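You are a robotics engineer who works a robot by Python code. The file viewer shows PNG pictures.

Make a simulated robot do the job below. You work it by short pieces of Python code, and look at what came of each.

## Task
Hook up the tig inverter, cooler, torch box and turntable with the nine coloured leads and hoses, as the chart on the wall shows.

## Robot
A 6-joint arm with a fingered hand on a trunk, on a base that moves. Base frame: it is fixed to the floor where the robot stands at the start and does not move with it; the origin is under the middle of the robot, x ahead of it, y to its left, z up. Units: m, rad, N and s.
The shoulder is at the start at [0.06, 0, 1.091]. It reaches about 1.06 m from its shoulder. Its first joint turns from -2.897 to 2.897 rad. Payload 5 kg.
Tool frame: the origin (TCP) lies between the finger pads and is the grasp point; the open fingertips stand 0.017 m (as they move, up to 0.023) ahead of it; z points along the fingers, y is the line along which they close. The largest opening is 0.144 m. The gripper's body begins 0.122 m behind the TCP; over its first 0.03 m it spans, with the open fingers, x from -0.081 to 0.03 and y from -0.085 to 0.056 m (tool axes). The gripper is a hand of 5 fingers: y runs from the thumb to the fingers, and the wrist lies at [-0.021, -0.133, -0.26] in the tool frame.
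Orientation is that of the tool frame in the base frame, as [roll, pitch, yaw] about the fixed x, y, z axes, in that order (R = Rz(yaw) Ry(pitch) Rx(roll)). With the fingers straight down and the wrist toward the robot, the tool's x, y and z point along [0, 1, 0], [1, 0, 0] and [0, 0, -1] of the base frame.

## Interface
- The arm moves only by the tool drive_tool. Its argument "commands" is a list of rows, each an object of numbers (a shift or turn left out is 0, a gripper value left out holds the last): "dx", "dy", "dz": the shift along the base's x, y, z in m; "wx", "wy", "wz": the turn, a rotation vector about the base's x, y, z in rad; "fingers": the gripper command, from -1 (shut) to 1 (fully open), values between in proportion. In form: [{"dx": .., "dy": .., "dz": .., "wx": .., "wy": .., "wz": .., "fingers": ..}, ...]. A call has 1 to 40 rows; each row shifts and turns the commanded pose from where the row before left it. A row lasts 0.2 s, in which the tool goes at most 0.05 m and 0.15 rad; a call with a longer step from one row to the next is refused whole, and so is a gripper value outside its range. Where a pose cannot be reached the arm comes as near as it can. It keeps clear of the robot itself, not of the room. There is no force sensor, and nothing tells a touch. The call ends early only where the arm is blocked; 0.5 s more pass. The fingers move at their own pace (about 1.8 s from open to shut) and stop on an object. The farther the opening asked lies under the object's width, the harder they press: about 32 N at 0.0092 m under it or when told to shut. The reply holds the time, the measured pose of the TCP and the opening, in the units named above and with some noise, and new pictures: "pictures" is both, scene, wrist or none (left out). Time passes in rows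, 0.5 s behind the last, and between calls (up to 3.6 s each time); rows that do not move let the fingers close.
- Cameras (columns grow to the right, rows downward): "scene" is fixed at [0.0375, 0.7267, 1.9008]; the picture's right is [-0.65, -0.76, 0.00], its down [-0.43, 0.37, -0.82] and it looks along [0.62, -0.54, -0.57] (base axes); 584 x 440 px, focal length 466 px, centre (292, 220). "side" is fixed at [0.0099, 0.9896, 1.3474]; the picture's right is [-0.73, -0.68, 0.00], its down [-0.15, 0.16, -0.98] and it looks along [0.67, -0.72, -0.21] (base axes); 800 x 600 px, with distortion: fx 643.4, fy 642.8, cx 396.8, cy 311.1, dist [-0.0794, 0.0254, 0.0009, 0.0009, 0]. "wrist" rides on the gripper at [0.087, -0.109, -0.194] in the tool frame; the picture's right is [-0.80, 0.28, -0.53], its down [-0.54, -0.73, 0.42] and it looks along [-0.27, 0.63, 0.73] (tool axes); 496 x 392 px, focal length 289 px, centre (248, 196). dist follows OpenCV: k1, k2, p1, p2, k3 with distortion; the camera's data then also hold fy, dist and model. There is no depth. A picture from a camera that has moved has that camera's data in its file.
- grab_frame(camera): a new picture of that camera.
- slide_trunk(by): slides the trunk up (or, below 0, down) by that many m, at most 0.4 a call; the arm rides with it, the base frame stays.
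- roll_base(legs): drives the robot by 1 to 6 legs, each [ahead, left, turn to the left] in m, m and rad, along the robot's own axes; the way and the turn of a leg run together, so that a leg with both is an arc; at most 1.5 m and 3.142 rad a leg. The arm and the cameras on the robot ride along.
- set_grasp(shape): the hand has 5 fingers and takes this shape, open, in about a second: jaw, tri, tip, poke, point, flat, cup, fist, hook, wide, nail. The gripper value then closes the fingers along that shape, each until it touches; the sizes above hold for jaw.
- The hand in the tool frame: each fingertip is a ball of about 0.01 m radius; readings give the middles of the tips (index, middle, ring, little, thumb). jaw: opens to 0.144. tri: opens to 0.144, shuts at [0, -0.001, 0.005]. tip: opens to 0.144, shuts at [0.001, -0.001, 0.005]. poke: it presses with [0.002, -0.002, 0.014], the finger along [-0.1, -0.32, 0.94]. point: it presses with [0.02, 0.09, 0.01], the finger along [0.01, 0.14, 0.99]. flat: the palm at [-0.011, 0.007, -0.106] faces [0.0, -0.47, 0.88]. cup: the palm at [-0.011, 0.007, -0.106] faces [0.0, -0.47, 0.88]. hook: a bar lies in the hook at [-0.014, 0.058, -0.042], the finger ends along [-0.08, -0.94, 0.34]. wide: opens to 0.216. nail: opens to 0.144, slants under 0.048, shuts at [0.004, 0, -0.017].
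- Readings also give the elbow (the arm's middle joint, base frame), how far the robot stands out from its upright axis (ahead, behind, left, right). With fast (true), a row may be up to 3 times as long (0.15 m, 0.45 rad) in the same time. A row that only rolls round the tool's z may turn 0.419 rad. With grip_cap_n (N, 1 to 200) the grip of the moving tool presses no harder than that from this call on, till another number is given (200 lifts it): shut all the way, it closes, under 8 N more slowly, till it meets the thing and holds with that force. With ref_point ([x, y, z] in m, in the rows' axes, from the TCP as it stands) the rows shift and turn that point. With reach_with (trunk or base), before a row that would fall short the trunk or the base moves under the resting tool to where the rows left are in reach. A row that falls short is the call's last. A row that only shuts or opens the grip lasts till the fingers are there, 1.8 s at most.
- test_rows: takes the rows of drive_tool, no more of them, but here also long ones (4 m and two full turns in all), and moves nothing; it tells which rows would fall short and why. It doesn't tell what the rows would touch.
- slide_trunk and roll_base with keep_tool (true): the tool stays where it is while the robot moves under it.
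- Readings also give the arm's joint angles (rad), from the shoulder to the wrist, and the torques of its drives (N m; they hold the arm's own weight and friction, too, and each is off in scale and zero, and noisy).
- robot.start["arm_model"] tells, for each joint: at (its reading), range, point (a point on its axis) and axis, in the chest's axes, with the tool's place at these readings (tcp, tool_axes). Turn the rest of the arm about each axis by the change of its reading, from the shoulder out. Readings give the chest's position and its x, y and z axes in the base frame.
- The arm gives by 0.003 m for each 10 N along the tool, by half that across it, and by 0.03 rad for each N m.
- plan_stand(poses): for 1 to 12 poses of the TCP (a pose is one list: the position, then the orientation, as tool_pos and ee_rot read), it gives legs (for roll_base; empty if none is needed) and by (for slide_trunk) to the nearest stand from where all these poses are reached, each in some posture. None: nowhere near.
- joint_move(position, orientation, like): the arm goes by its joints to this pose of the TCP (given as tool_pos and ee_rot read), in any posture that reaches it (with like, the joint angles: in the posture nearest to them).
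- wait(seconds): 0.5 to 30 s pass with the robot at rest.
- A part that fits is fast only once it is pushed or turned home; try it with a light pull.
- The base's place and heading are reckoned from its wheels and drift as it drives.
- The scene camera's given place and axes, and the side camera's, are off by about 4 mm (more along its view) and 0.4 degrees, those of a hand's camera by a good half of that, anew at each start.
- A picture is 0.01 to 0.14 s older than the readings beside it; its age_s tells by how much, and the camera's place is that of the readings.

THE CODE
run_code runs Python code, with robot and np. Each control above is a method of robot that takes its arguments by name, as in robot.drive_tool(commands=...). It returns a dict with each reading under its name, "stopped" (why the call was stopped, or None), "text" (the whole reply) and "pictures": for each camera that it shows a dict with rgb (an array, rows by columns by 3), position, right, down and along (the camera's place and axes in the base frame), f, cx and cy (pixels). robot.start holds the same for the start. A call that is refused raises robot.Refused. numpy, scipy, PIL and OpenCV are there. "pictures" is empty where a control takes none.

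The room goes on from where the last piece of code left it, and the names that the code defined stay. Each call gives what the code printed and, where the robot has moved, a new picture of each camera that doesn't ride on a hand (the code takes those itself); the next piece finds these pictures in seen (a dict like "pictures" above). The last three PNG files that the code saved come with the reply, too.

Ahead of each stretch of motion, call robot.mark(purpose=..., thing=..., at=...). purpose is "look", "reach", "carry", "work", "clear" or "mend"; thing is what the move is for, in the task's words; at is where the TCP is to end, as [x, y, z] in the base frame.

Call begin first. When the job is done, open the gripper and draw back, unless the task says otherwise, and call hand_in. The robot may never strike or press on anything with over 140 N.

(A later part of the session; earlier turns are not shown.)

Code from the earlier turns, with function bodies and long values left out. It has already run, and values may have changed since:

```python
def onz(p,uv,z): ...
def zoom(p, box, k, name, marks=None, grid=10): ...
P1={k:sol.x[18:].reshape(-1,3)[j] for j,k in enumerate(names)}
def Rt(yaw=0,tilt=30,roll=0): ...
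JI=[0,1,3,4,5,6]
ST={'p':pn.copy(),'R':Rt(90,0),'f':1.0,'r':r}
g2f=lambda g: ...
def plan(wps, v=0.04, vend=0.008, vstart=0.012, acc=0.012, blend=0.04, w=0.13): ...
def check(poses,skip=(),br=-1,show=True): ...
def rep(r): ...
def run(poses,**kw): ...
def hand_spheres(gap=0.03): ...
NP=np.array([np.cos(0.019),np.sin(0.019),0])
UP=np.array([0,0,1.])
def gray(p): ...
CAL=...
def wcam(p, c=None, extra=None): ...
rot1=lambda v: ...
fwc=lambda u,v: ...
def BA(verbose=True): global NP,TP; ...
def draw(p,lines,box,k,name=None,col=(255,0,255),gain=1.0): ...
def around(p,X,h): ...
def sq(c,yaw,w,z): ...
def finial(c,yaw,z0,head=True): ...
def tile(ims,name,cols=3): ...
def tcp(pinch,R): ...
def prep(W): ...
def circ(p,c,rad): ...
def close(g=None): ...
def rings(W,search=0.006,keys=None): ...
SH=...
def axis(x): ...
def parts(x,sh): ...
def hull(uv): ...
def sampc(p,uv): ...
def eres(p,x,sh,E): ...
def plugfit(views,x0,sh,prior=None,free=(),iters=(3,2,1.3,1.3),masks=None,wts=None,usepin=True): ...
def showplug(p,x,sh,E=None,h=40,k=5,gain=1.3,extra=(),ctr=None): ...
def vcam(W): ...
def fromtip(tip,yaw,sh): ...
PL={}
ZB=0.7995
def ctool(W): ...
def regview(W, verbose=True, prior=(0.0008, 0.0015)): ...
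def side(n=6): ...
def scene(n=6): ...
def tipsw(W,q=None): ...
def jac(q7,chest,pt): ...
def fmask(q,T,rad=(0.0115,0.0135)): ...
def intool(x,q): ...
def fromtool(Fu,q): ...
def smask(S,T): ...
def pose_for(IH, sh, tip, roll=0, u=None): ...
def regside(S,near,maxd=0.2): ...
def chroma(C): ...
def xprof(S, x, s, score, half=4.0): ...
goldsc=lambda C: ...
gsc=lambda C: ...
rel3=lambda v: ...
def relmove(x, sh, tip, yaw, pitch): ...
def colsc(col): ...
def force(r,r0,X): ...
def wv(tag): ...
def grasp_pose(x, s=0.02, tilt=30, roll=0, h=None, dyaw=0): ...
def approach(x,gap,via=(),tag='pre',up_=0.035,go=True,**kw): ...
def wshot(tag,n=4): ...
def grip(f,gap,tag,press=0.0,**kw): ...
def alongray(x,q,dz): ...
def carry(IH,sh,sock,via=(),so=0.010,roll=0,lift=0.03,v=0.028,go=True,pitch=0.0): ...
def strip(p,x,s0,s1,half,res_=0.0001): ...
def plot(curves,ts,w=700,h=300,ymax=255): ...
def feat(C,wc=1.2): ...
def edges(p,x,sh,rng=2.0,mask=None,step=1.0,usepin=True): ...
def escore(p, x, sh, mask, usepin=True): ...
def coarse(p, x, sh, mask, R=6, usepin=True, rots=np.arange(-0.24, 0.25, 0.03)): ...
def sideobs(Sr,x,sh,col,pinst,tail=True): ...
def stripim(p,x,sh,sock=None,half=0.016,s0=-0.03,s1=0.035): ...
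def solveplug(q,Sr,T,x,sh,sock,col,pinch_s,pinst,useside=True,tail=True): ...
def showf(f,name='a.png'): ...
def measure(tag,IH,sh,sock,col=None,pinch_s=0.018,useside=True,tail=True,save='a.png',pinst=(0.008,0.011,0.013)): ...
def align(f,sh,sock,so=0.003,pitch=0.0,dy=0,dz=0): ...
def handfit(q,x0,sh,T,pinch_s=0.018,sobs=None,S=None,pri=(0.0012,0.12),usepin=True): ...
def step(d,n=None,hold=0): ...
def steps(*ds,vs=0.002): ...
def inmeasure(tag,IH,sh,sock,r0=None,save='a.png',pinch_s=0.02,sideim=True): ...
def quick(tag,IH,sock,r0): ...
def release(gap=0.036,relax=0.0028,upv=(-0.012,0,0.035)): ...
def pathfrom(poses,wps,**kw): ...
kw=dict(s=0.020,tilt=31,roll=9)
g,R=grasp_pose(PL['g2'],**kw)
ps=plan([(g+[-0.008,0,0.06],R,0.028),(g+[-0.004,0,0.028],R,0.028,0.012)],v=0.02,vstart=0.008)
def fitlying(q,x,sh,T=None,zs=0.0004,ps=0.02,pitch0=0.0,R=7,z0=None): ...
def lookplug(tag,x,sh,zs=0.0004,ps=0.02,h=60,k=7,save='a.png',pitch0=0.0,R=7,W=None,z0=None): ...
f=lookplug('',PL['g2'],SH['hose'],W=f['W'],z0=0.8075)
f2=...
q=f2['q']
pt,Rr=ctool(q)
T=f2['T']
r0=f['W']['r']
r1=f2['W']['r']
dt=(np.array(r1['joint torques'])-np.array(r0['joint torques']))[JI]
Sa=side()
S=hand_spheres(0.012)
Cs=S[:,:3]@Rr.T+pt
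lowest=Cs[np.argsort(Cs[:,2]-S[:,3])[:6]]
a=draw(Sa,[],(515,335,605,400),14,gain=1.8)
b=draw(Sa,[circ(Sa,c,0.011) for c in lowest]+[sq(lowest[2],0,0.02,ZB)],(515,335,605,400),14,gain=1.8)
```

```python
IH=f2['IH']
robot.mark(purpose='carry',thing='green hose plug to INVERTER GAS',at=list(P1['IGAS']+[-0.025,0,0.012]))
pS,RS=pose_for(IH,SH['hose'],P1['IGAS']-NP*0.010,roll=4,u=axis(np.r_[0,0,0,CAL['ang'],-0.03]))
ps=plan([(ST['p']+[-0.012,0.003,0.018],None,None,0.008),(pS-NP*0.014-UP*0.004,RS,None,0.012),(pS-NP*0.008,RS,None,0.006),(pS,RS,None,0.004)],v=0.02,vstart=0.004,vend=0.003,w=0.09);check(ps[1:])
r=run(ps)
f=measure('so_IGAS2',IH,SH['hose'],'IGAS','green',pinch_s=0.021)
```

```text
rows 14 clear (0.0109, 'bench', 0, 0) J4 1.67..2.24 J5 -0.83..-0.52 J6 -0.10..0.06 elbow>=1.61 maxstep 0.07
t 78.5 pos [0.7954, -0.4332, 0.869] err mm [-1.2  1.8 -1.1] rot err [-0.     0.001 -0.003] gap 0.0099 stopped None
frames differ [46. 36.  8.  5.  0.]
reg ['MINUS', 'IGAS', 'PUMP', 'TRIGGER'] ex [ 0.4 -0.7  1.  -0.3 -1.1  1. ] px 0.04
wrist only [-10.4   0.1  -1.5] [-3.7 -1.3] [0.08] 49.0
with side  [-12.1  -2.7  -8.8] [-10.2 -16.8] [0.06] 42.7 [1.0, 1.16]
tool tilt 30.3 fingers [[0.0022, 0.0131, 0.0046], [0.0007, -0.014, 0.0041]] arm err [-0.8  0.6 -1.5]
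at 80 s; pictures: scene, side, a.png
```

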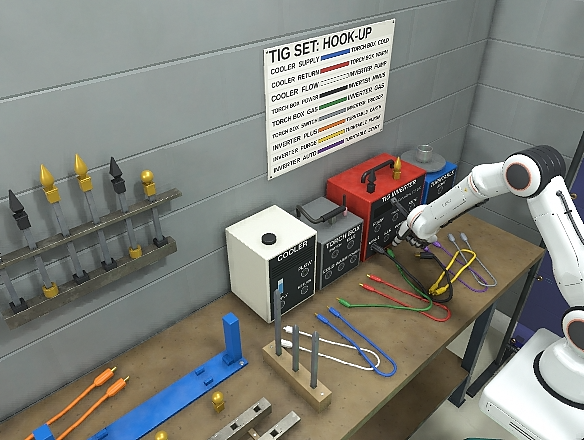

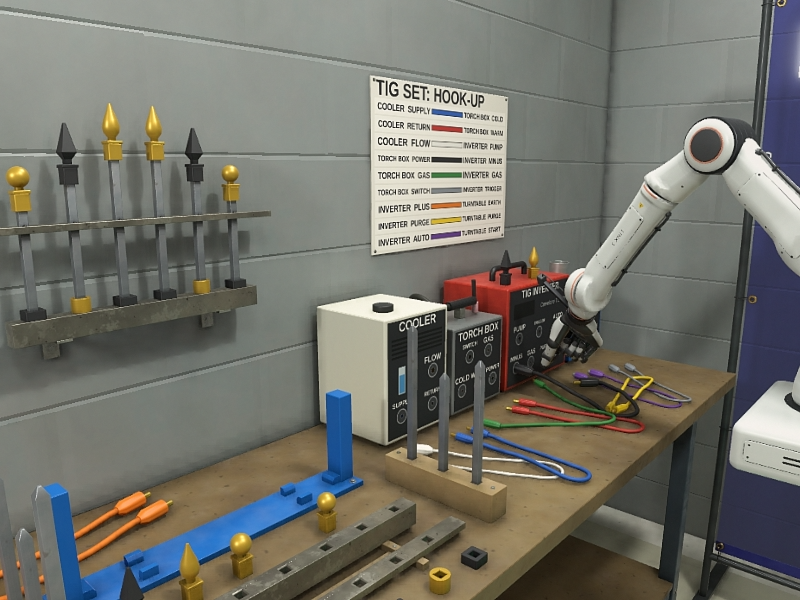

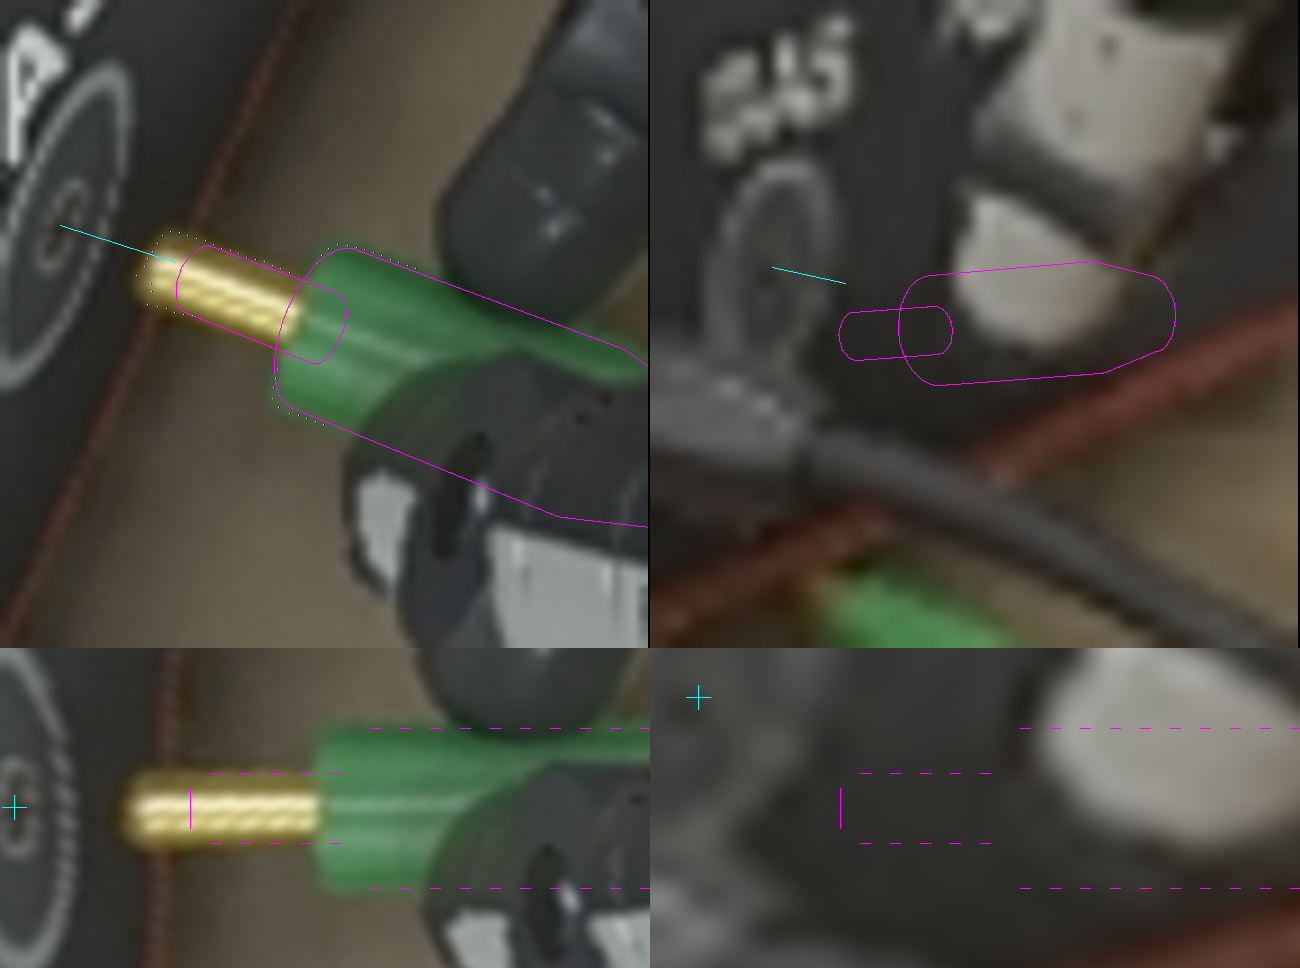

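```python
W=wshot('after_drop2');prep(W);q=regview(W);zoom(q,(120,180,400,392),4,'a.png',grid=20)
robot.mark(purpose='mend',thing='green hose plug that slipped',at=[0.805,-0.43,0.80])
ps=plan([(ST['p']+[-0.02,0,0.02],None,0.02),([0.755,-0.425,0.925],Rt(-12,30,0),0.06)],v=0.025,vstart=0.008);check(ps)
r=run(ps)
r=robot.set_grasp(shape='nail');ST['f']=1.0;rep(r);print(r['fingertips'])
W=wshot('nail_open');prep(W);q=regview(W)
x0=np.r_[0.825,-0.432,0.8075,np.radians(-22),0]
fg=fitlying(q,x0,SH['hose'],None,R=14);print(fg['x'],fg['rms']);showplug(q,fg['x'],SH['hose'],fg['Es'][0],h=70,k=6).save('b.png')
```

```text
reg ['MINUS', 'IGAS', 'PUMP', 'TRIGGER', 'AUTO'] ex [ 0.4 -0.9  1.   0.2 -1.2  1.6] px 0.08
rows 5 clear (0.042, 'inv', 0, 0) J4 1.73..2.10 J5 -0.86..-0.52 J6 -0.11..-0.04 elbow>=1.84 maxstep 0.16
t 81.5 pos [0.7538, -0.4229, 0.9252] err mm [-1.2  2.1  0.2] rot err [-0.    -0.002 -0.002] gap 0.0493 stopped None
t 82.5 pos [0.754, -0.4228, 0.9252] err mm [-1.   2.2  0.2] rot err [ 0.     0.003 -0.001] gap 0.1426 stopped None
[[-0.0007, 0.081, 0.0042], [-0.0131, -0.0052, -0.0668], [-0.0345, -0.0098, -0.0782], [-0.0514, -0.0122, -0.0882], [-0.0002, -0.0827, 0.0026]]
reg ['MINUS', 'IGAS', 'PUMP', 'TRIGGER', 'AUTO'] ex [ 0.3 -0.4 -0.3 -0.3 -0.1  1.9] px 0.05
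[ 0.8254 -0.4352  0.8075 -0.5189 -0.0126] [0.1]
at 82 s; pictures: scene, side, a.png, b.png
```

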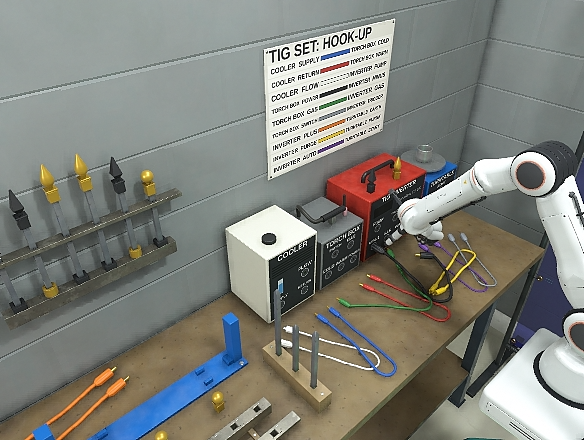

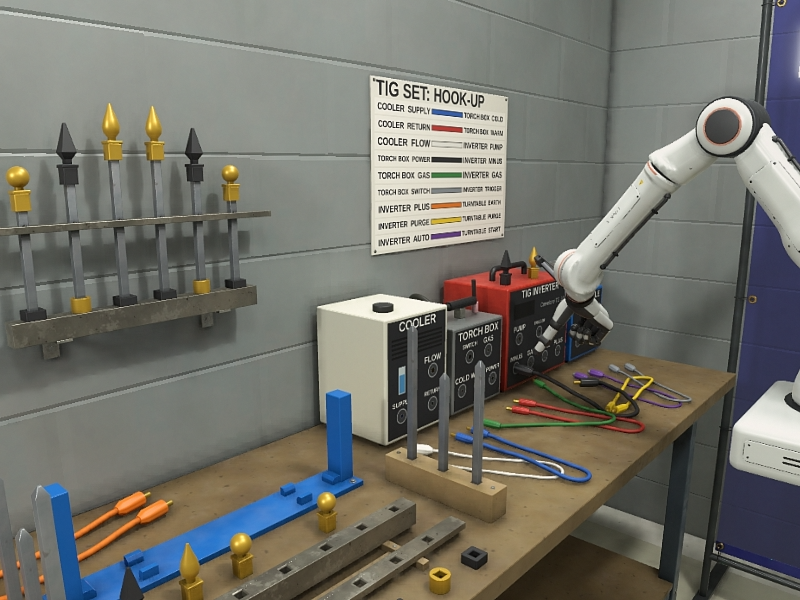

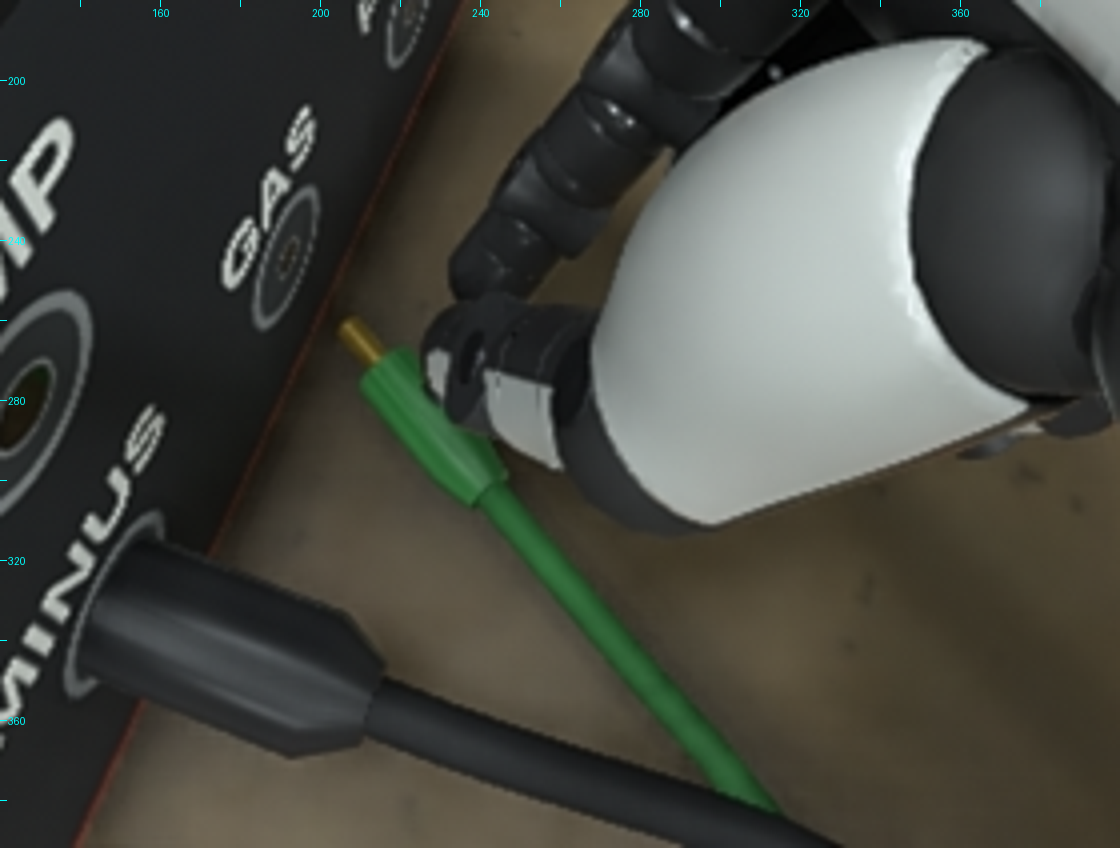

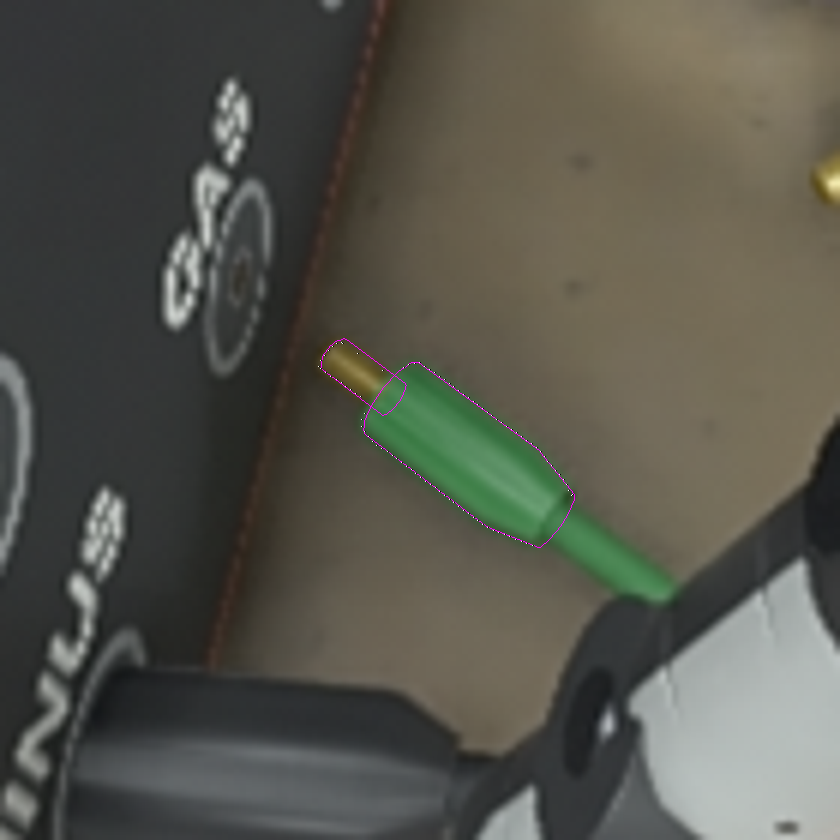

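```python
PL['g2']=fg['x']
ps=plan([([0.78,-0.428,0.89],Rt(-16,32,0),0.028)],v=0.012,vstart=0.006,w=0.05);ps=[(a,b,g2f(0.028)) for a,b,c in ps];ps+=[ps[-1]]*2;check(ps)
r=run(ps);print(r['fingertips'])
W=wshot('nail28');prep(W);q=regview(W);T=tipsw(W,q);print(T,r['finger_gap'])
draw(q,[circ(q,t,0.01) for t in T],(170,150,370,350),5,'a.png',gain=1.7)
Sa=side();Ca=scene();draw(Sa,[circ(Sa,t,0.01) for t in T],(505,300,605,390),12,'b.png',gain=1.7);draw(Ca,[circ(Ca,t,0.01) for t in T],(360,190,450,280),10,'c.png',gain=1.7)
```

```text
rows 6 clear (0.0463, 'inv', 8, 3) J4 2.09..2.10 J5 -0.91..-0.87 J6 -0.01..0.08 elbow>=1.76 maxstep 0.04
t 84.1 pos [0.7798, -0.4264, 0.8909] err mm [-0.2  1.6  0.9] rot err [-0.001 -0.     0.001] gap 0.0458 stopped None
[[0.0034, 0.0293, -0.0156], [-0.0131, -0.0052, -0.0668], [-0.0345, -0.0098, -0.0782], [-0.0514, -0.0122, -0.0882], [0.0003, -0.0392, -0.0108]]
frames differ [90. 72.  2.  2.  0.]
reg ['MINUS', 'PUMP', 'TRIGGER'] ex [ 0.3 -0.4  0.1 -0.5 -0.1  0.2] px 0.01
[[ 0.7678 -0.4536  0.9049]
 [ 0.7865 -0.3877  0.8991]] 0.0458
at 84 s; pictures: scene, side, a.png, b.png, c.png
```

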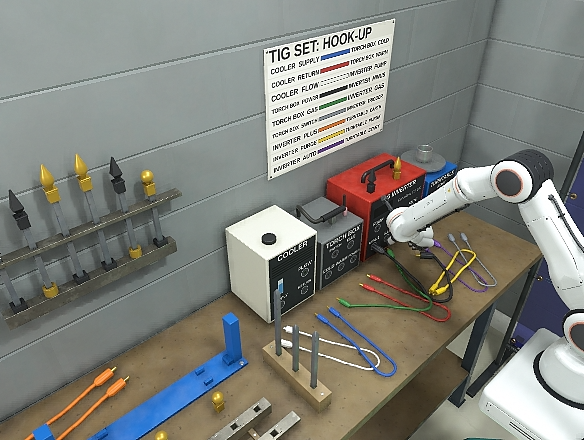

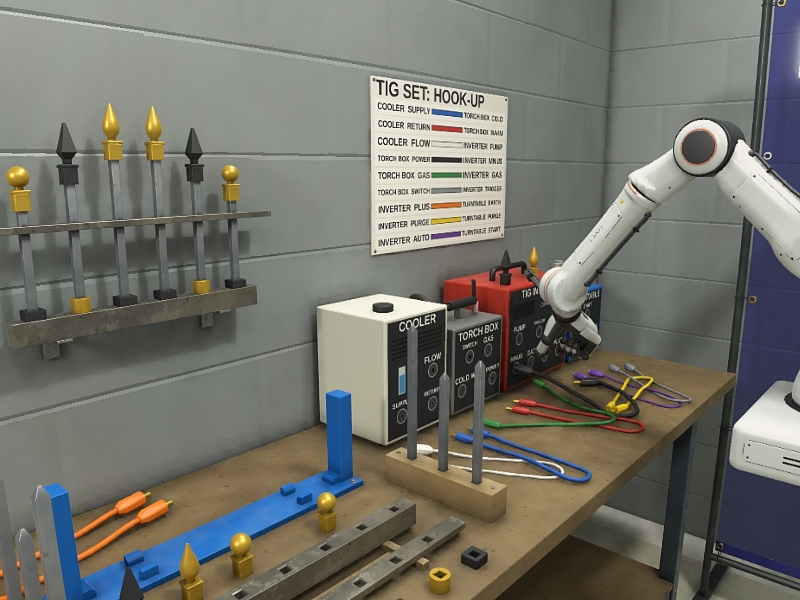

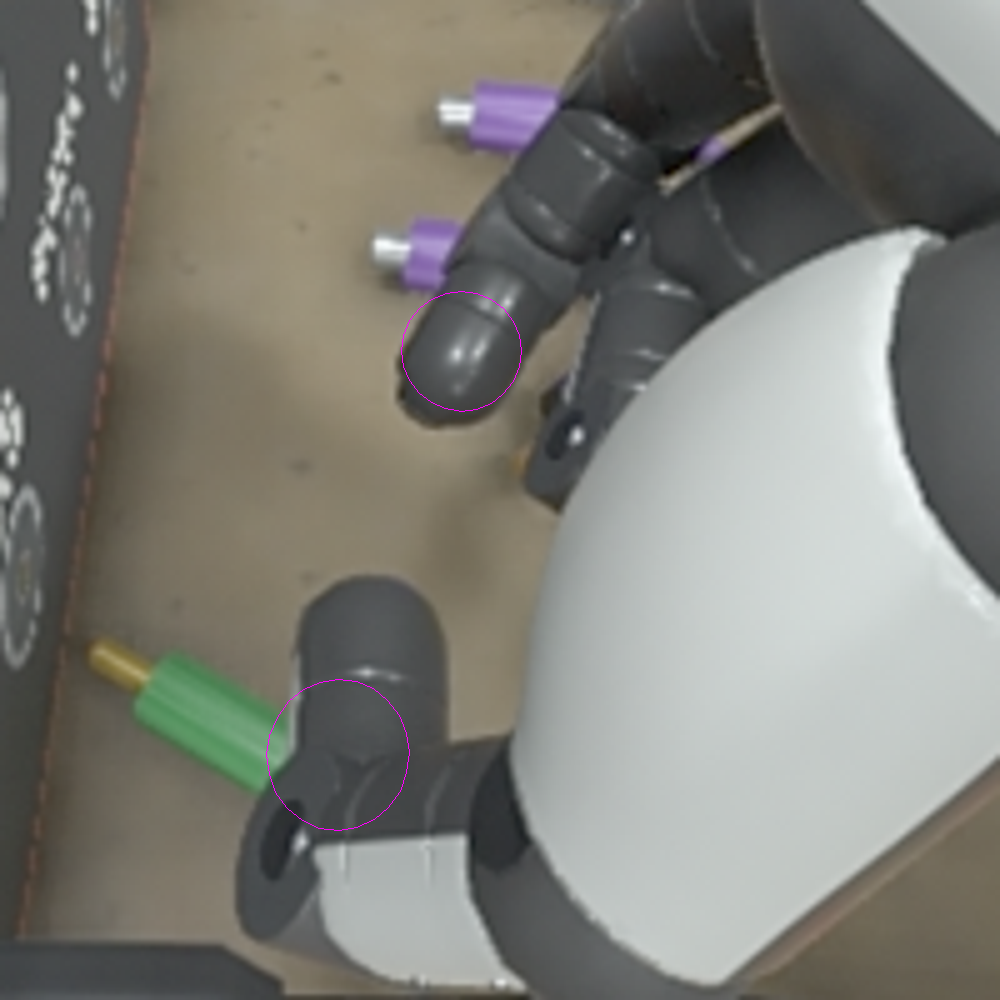

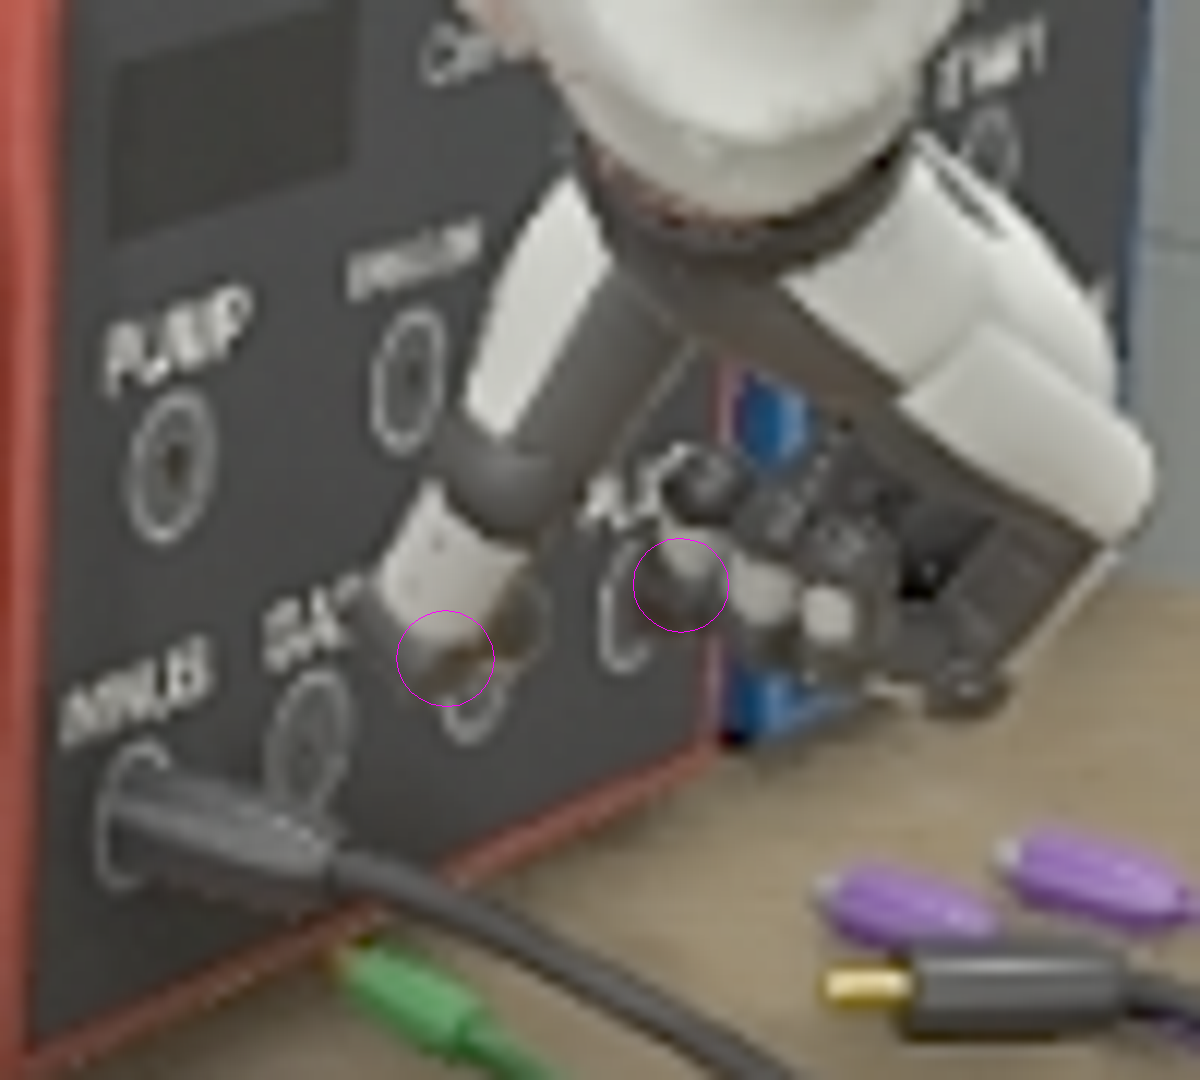

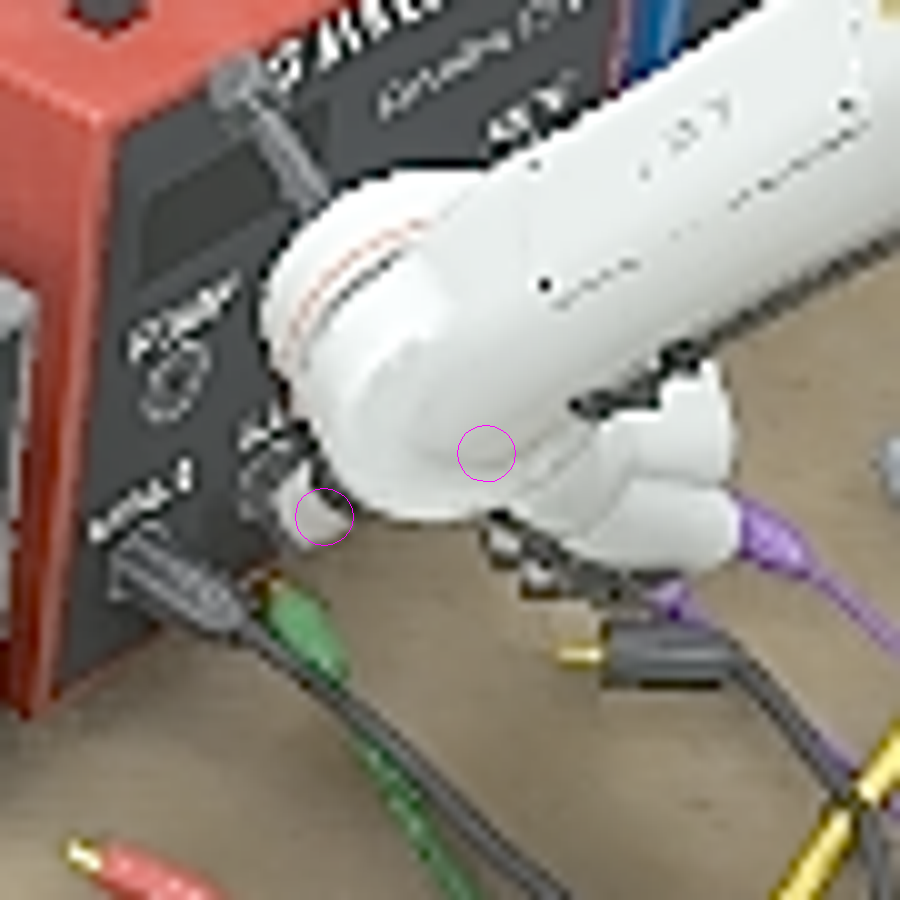

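```python
r=run(plan([(ST['p']+[-0.008,0,0.022],None,0.05)],v=0.015))
r=robot.set_grasp(shape='tip');ST['f']=1.0;rep(r)
kw=dict(s=0.020,tilt=32,roll=4,dyaw=7)
g,R=grasp_pose(PL['g2'],**kw);g=g+R[:,1]*0.002
ps=[(ST['p'].copy(),ST['R'].copy(),g2f(0.026))]
ps=pathfrom(ps,[(g+[-0.008,-0.003,0.075],R,0.026),(g+[-0.004,-0.002,0.028],R,0.026,0.012)],v=0.02,vstart=0.008);check(ps)
r=run(ps);print(r['fingertips'])
f=lookplug('pre_g2d',PL['g2'],SH['hose'],z0=0.8075)
draw(f['q'],[],(120,180,340,392),4,'b.png',gain=1.6)
```

```text
t 85.3 pos [0.7748, -0.4276, 0.9112] err mm [ 2.8  0.4 -0.8] rot err [-0.001 -0.     0.001] gap 0.0443 stopped None
t 86.2 pos [0.7749, -0.4276, 0.9111] err mm [ 2.9  0.4 -0.9] rot err [-0.001 -0.     0.001] gap 0.1359 stopped None
rows 8 clear (0.0131, 'inv', 63, 7) J4 2.12..2.27 J5 -0.96..-0.92 J6 0.05..0.11 elbow>=1.60 maxstep 0.08
t 90.6 pos [0.8003, -0.4264, 0.8445] err mm [-0.   1.8 -0. ] rot err [ 0.003  0.003 -0.   ] gap 0.0264 stopped None
[[0.0006, 0.0221, 0.0051], [-0.0116, -0.0052, -0.0671], [-0.0352, -0.0108, -0.0783], [-0.051, -0.0111, -0.0876], [0.0004, -0.0255, 0.004]]
reg ['PUMP'] ex [-0.2  0.5 -0.2  0.2  0.1  0. ] px 0.0
plug [ 0.8253 -0.4354  0.8074 -0.5171 -0.0233] yaw -29.6 moved [-0.1 -0.2 -0.1] [0.13] arm err [0.4 1.1 0. ]
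at 91 s; pictures: scene, side, a.png, b.png
```

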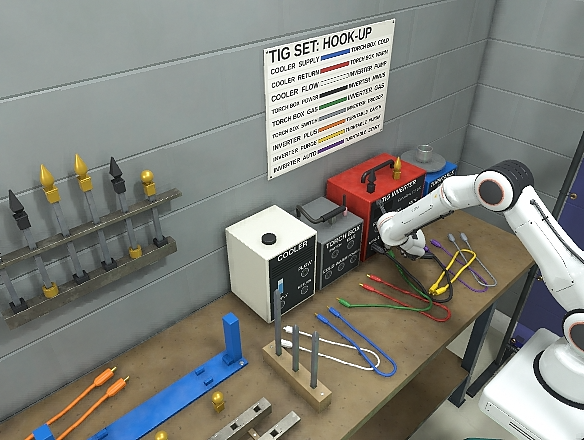

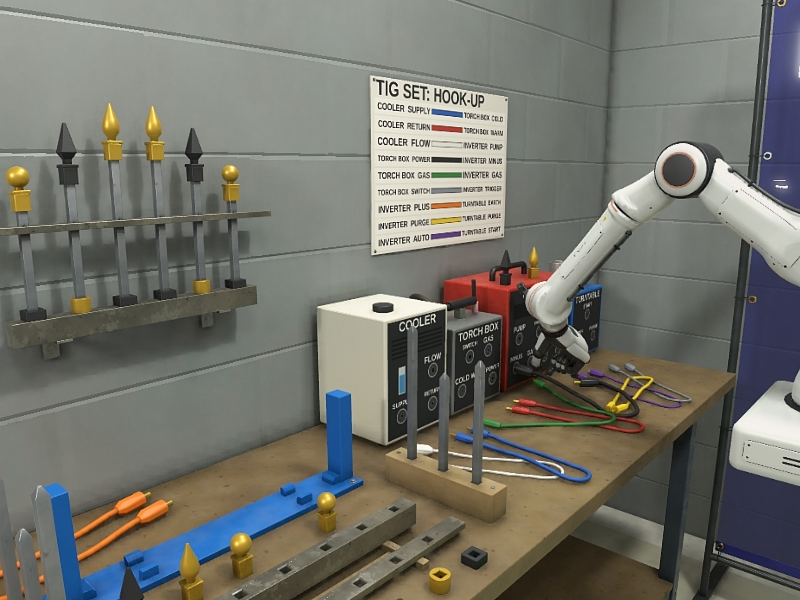

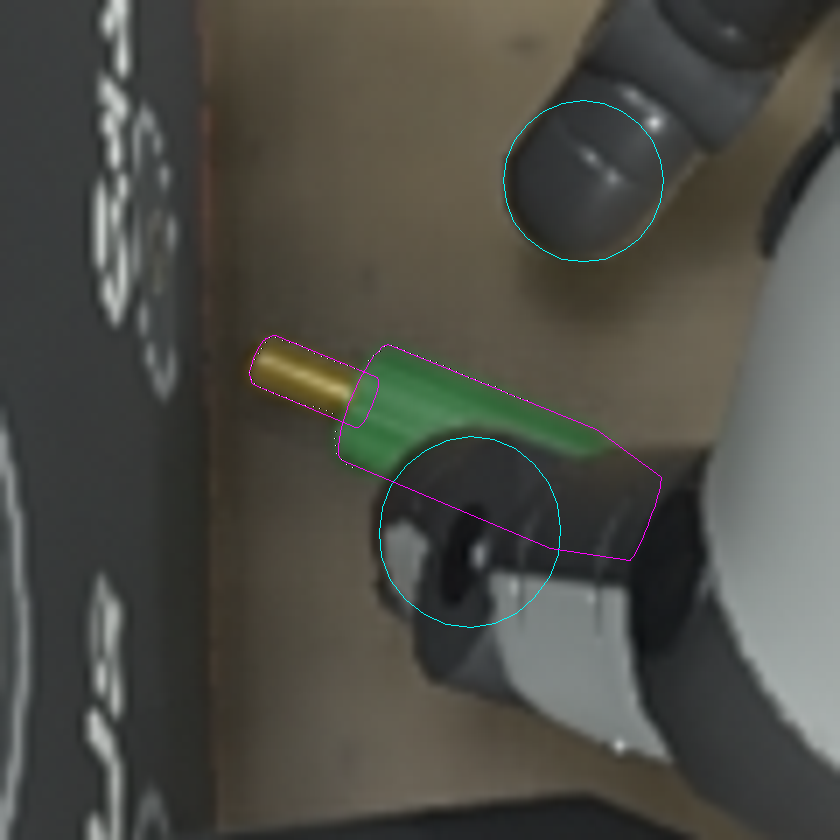

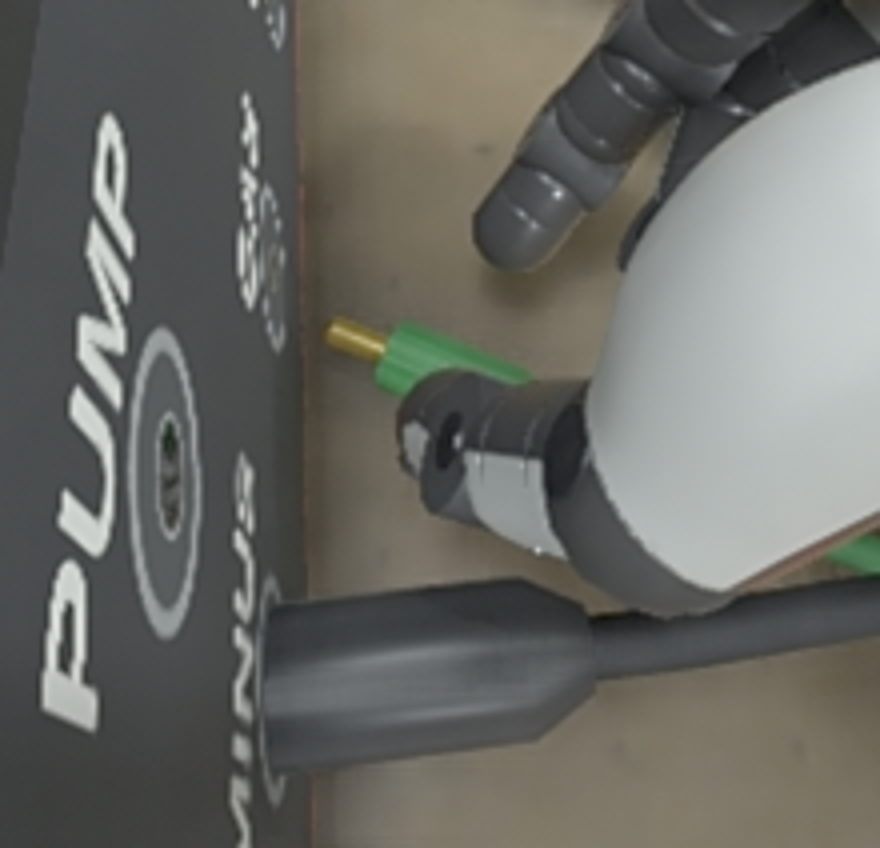

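```python
g,R=grasp_pose(f['x'],**kw);gc=g+R[:,1]*0.001-f['err']*0.5-[0,0,0.004];r0=ST['r']
def tipstate(tag):
    W=wshot(tag,2);prep(W);q=regview(W,False);T=tipsw(W,q);r=ST['r']
    print(tag,'tips over bench',((T[:,2]-ZB)*1e3).round(1),np.array(r['fingertips'])[[0,4]].tolist(),'force',force(r,r0,gc)[0]);return q
r=run(plan([(gc+[0,0,0.014],R,0.026),(gc,R,0.026,0.005)],v=0.010,vend=0.003,blend=0.01));tipstate('down')
r=run(close(),grip_cap_n=8);tipstate('soft')
r=run(close(),grip_cap_n=200)
f2=lookplug('grip_g2d',f['x'],SH['hose'],z0=0.8075,h=45,k=8);print('tips over bench',((f2['T'][:,2]-ZB)*1e3).round(1),np.array(r['fingertips'])[[0,4]].tolist(),force(r,r0,gc)[0]);f2['IH']=intool(f2['x'],f2['q']);print(f2['IH'])
```

```text
t 92.0 pos [0.8027, -0.4284, 0.8188] err mm [-1.7 -2.4  6.2] rot err [ 0.005 -0.004  0.   ] gap 0.0247 stopped None
down tips over bench [12.9 17.3] [[0.0004, 0.0211, 0.0054], [-0.0004, -0.0228, 0.0036]] force [-1.  -6.2  8.4]
t 93.1 pos [0.8041, -0.427, 0.8197] err mm [-0.3 -1.   7.1] rot err [-0.006 -0.001 -0.003] gap 0.0107 stopped None
soft tips over bench [12.6 16.3] [[0.0017, 0.0143, 0.0066], [0.0002, -0.0172, 0.0036]] force [-0.9 -3.   9. ]
t 93.8 pos [0.8041, -0.4258, 0.8185] err mm [-0.3  0.2  5.9] rot err [-0.002 -0.002 -0.001] gap 0.0089 stopped None
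reg ['PUMP'] ex [-0.5  0.4 -0.3  0.2  0.2 -0. ] px 0.0
plug [ 0.8252 -0.4352  0.8075 -0.4752 -0.036 ] yaw -27.2 moved [-0.1  0.2  0. ] [0.17] arm err [0.5 0.3 5.6]
tips over bench [13.3 16.7] [[0.0022, 0.013, 0.0067], [-0.0004, -0.0155, 0.0033]] [ 1.1 -1.8  8. ]
(array([0.0133, 0.0016, 0.021 ]), array([0.8271, 0.0812, 0.5562]))
at 94 s; pictures: scene, side, a.png
```

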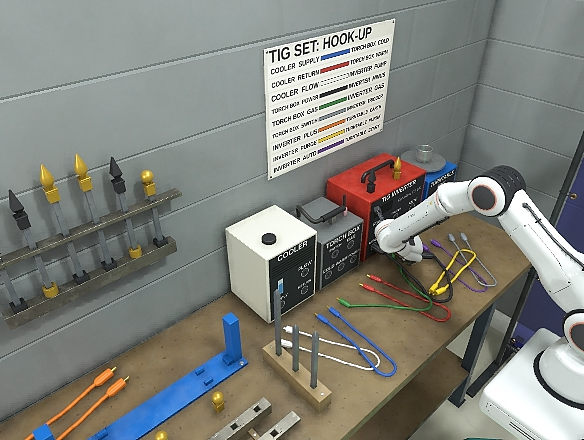

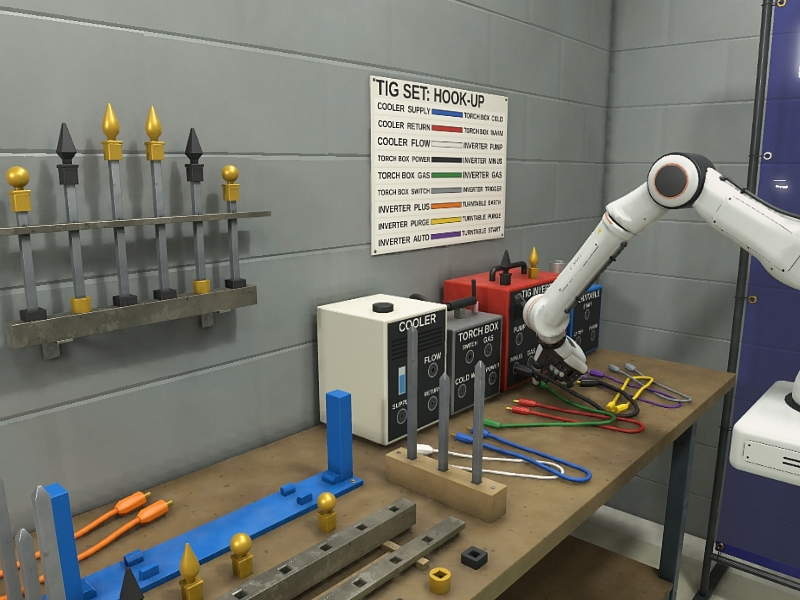

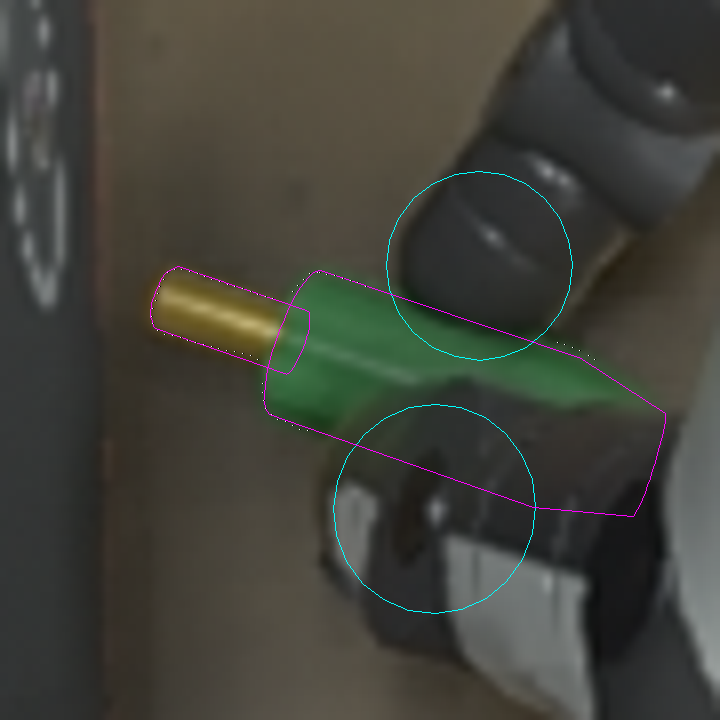

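```python
Sa=side(3);print('k2',onz(Sa,(574,382),0.8115),onz(Sa,(598,382),0.8115))
xt=np.r_[0.8225,-0.446,0.8075,np.radians(-20),0]
c0=f2['x'][:3]-axis(f2['x'])*0.021;c1=xt[:3]-axis(xt)*0.021;dR=rot1([0,0,xt[3]-f2['x'][3]])
p1=c1+dR@(ST['p']-c0)+[0,0,0.007];R1=dR@ST['R']
ps=plan([(ST['p']+[0,0,0.006],None,None),(p1,R1,None)],v=0.006,vstart=0.004,vend=0.003,w=0.05,blend=0.003);ps+=[(p1,R1,g2f(0.026))]
r=run(ps)
f=lookplug('pre_g2e',xt,SH['hose'],z0=0.8075,R=10)
kw=dict(s=0.020,tilt=32,roll=-4,h=0.0128)
g,R=grasp_pose(f['x'],**kw);print(g,ST['p'],check([(g,R,g2f(0.026))],skip=('bench',))[0])
```

```text
k2 [ 0.7455 -0.4887  0.8115] [ 0.6982 -0.5305  0.8115]
t 96.1 pos [0.8008, -0.4385, 0.8199] err mm [0.1 1.1 1. ] rot err [-0.002  0.002 -0.002] gap 0.0247 stopped None
reg ['IGAS', 'PUMP', 'TRIGGER'] ex [-0.2  1.2  1.4  0.   0.7  0.1] px 0.03
plug [ 0.8198 -0.4478  0.8076 -0.551  -0.0258] yaw -31.6 moved [-2.7 -1.8  0.1] [0.17] arm err [0.1 1.2 0.5]
rows 1 clear (-0.0172, 'inv', 63, 0) J4 2.38..2.38 J5 -1.23..-1.23 J6 0.23..0.23 elbow>=1.39 maxstep 0.00
[ 0.8003 -0.4355  0.8171] [ 0.8007 -0.4396  0.8189] (-0.0172, 'inv', 63, 0)
at 96 s; pictures: scene, side, a.png
```

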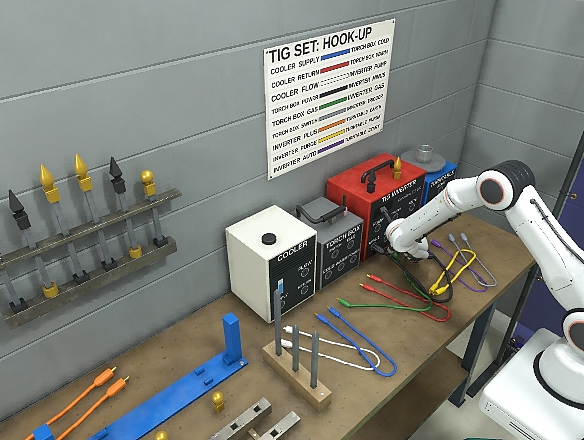

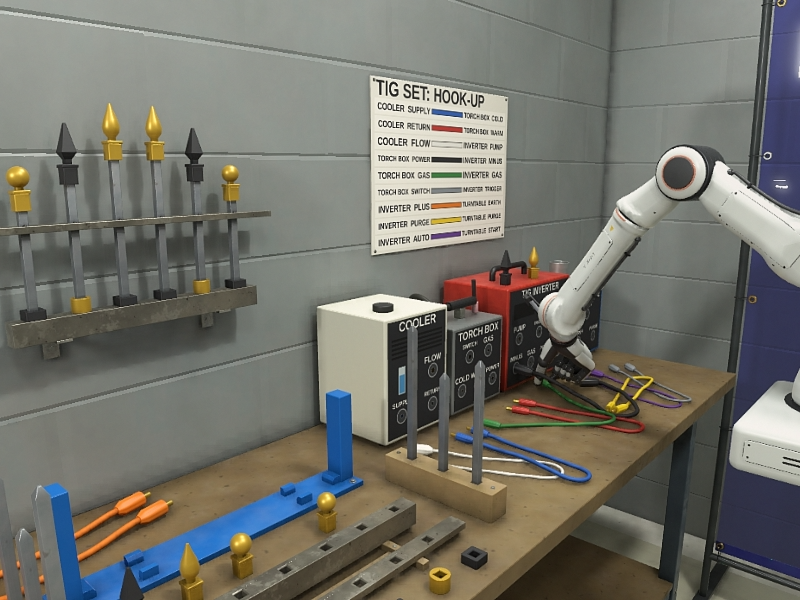

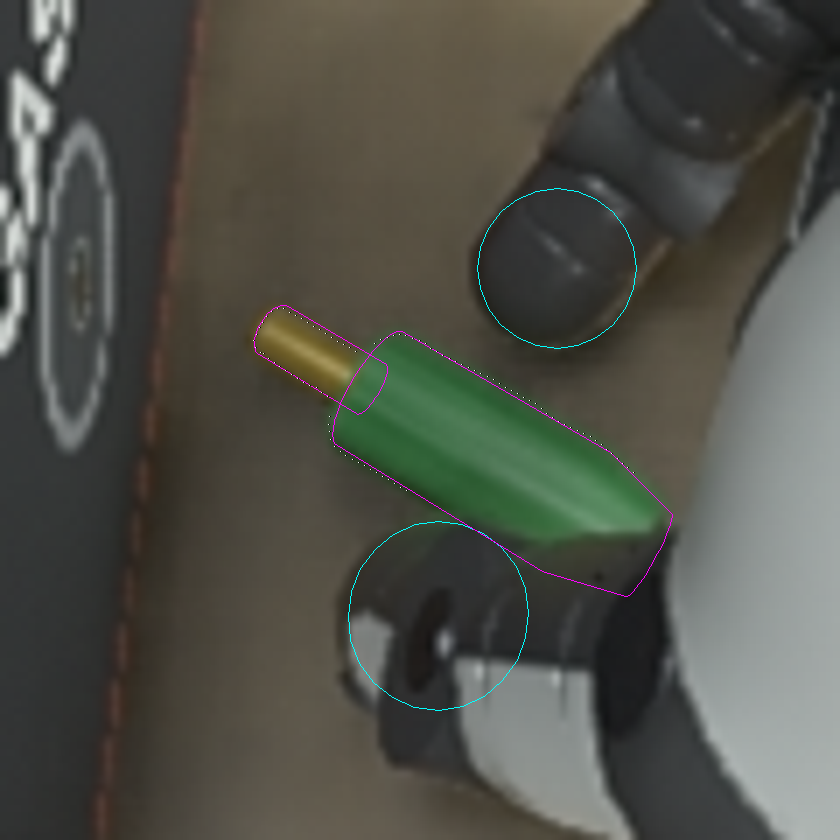

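```python
kw=dict(s=0.020,tilt=35,roll=-4,h=0.0128,dyaw=7.5)
g,R=grasp_pose(f['x'],**kw);print(check([(g,R,g2f(0.026))],skip=('bench',))[0])
gc=g-f['err']*0.5-[0,0,0.003]+R[:,1]*0.001
r=run(plan([(gc+[0,0,0.007],R,0.026),(gc,R,0.026,0.004)],v=0.008,vstart=0.004,vend=0.003,blend=0.002,w=0.07));tipstate('down')
r=run(close())
f2=lookplug('grip_g2e',f['x'],SH['hose'],z0=0.8075,h=45,k=8);print('tips over bench',((f2['T'][:,2]-ZB)*1e3).round(1),np.array(r['fingertips'])[[0,4]].tolist(),force(r,r0,gc)[0]);f2['IH']=intool(f2['x'],f2['q']);print(f2['IH'])
```

```text
rows 1 clear (0.0105, 'inv', 63, 0) J4 2.13..2.13 J5 -1.09..-1.09 J6 0.31..0.31 elbow>=1.55 maxstep 0.00
(0.0105, 'inv', 63, 0)
t 97.6 pos [0.7998, -0.4356, 0.8187] err mm [0.4 1.7 4.9] rot err [ 0.013 -0.007  0.002] gap 0.0253 stopped None
down tips over bench [15.3 14.4] [[0.0006, 0.0229, 0.0058], [0.0013, -0.0221, 0.0044]] force [ 0.7 -0.4  6.6]
t 99.2 pos [0.8011, -0.4361, 0.8177] err mm [1.7 1.2 3.9] rot err [ 0.001 -0.007  0.003] gap 0.0072 stopped None
reg ['PUMP'] ex [-0.8 -0.5  0.1 -0.2  0.2 -0.2] px 0.0
plug [ 0.8226 -0.4454  0.8075 -0.4986 -0.0421] yaw -28.6 moved [ 2.8  2.4 -0.1] [0.16] arm err [2.3 1.7 4.1]
tips over bench [16.2 15.3] [[0.0019, 0.0103, 0.0048], [0.0025, -0.0163, 0.0042]] [4.7 0.4 4.5]
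(array([ 0.0128, -0.0002,  0.0218]), array([0.7858, 0.0764, 0.6138]))
at 99 s; pictures: scene, side, a.png
```

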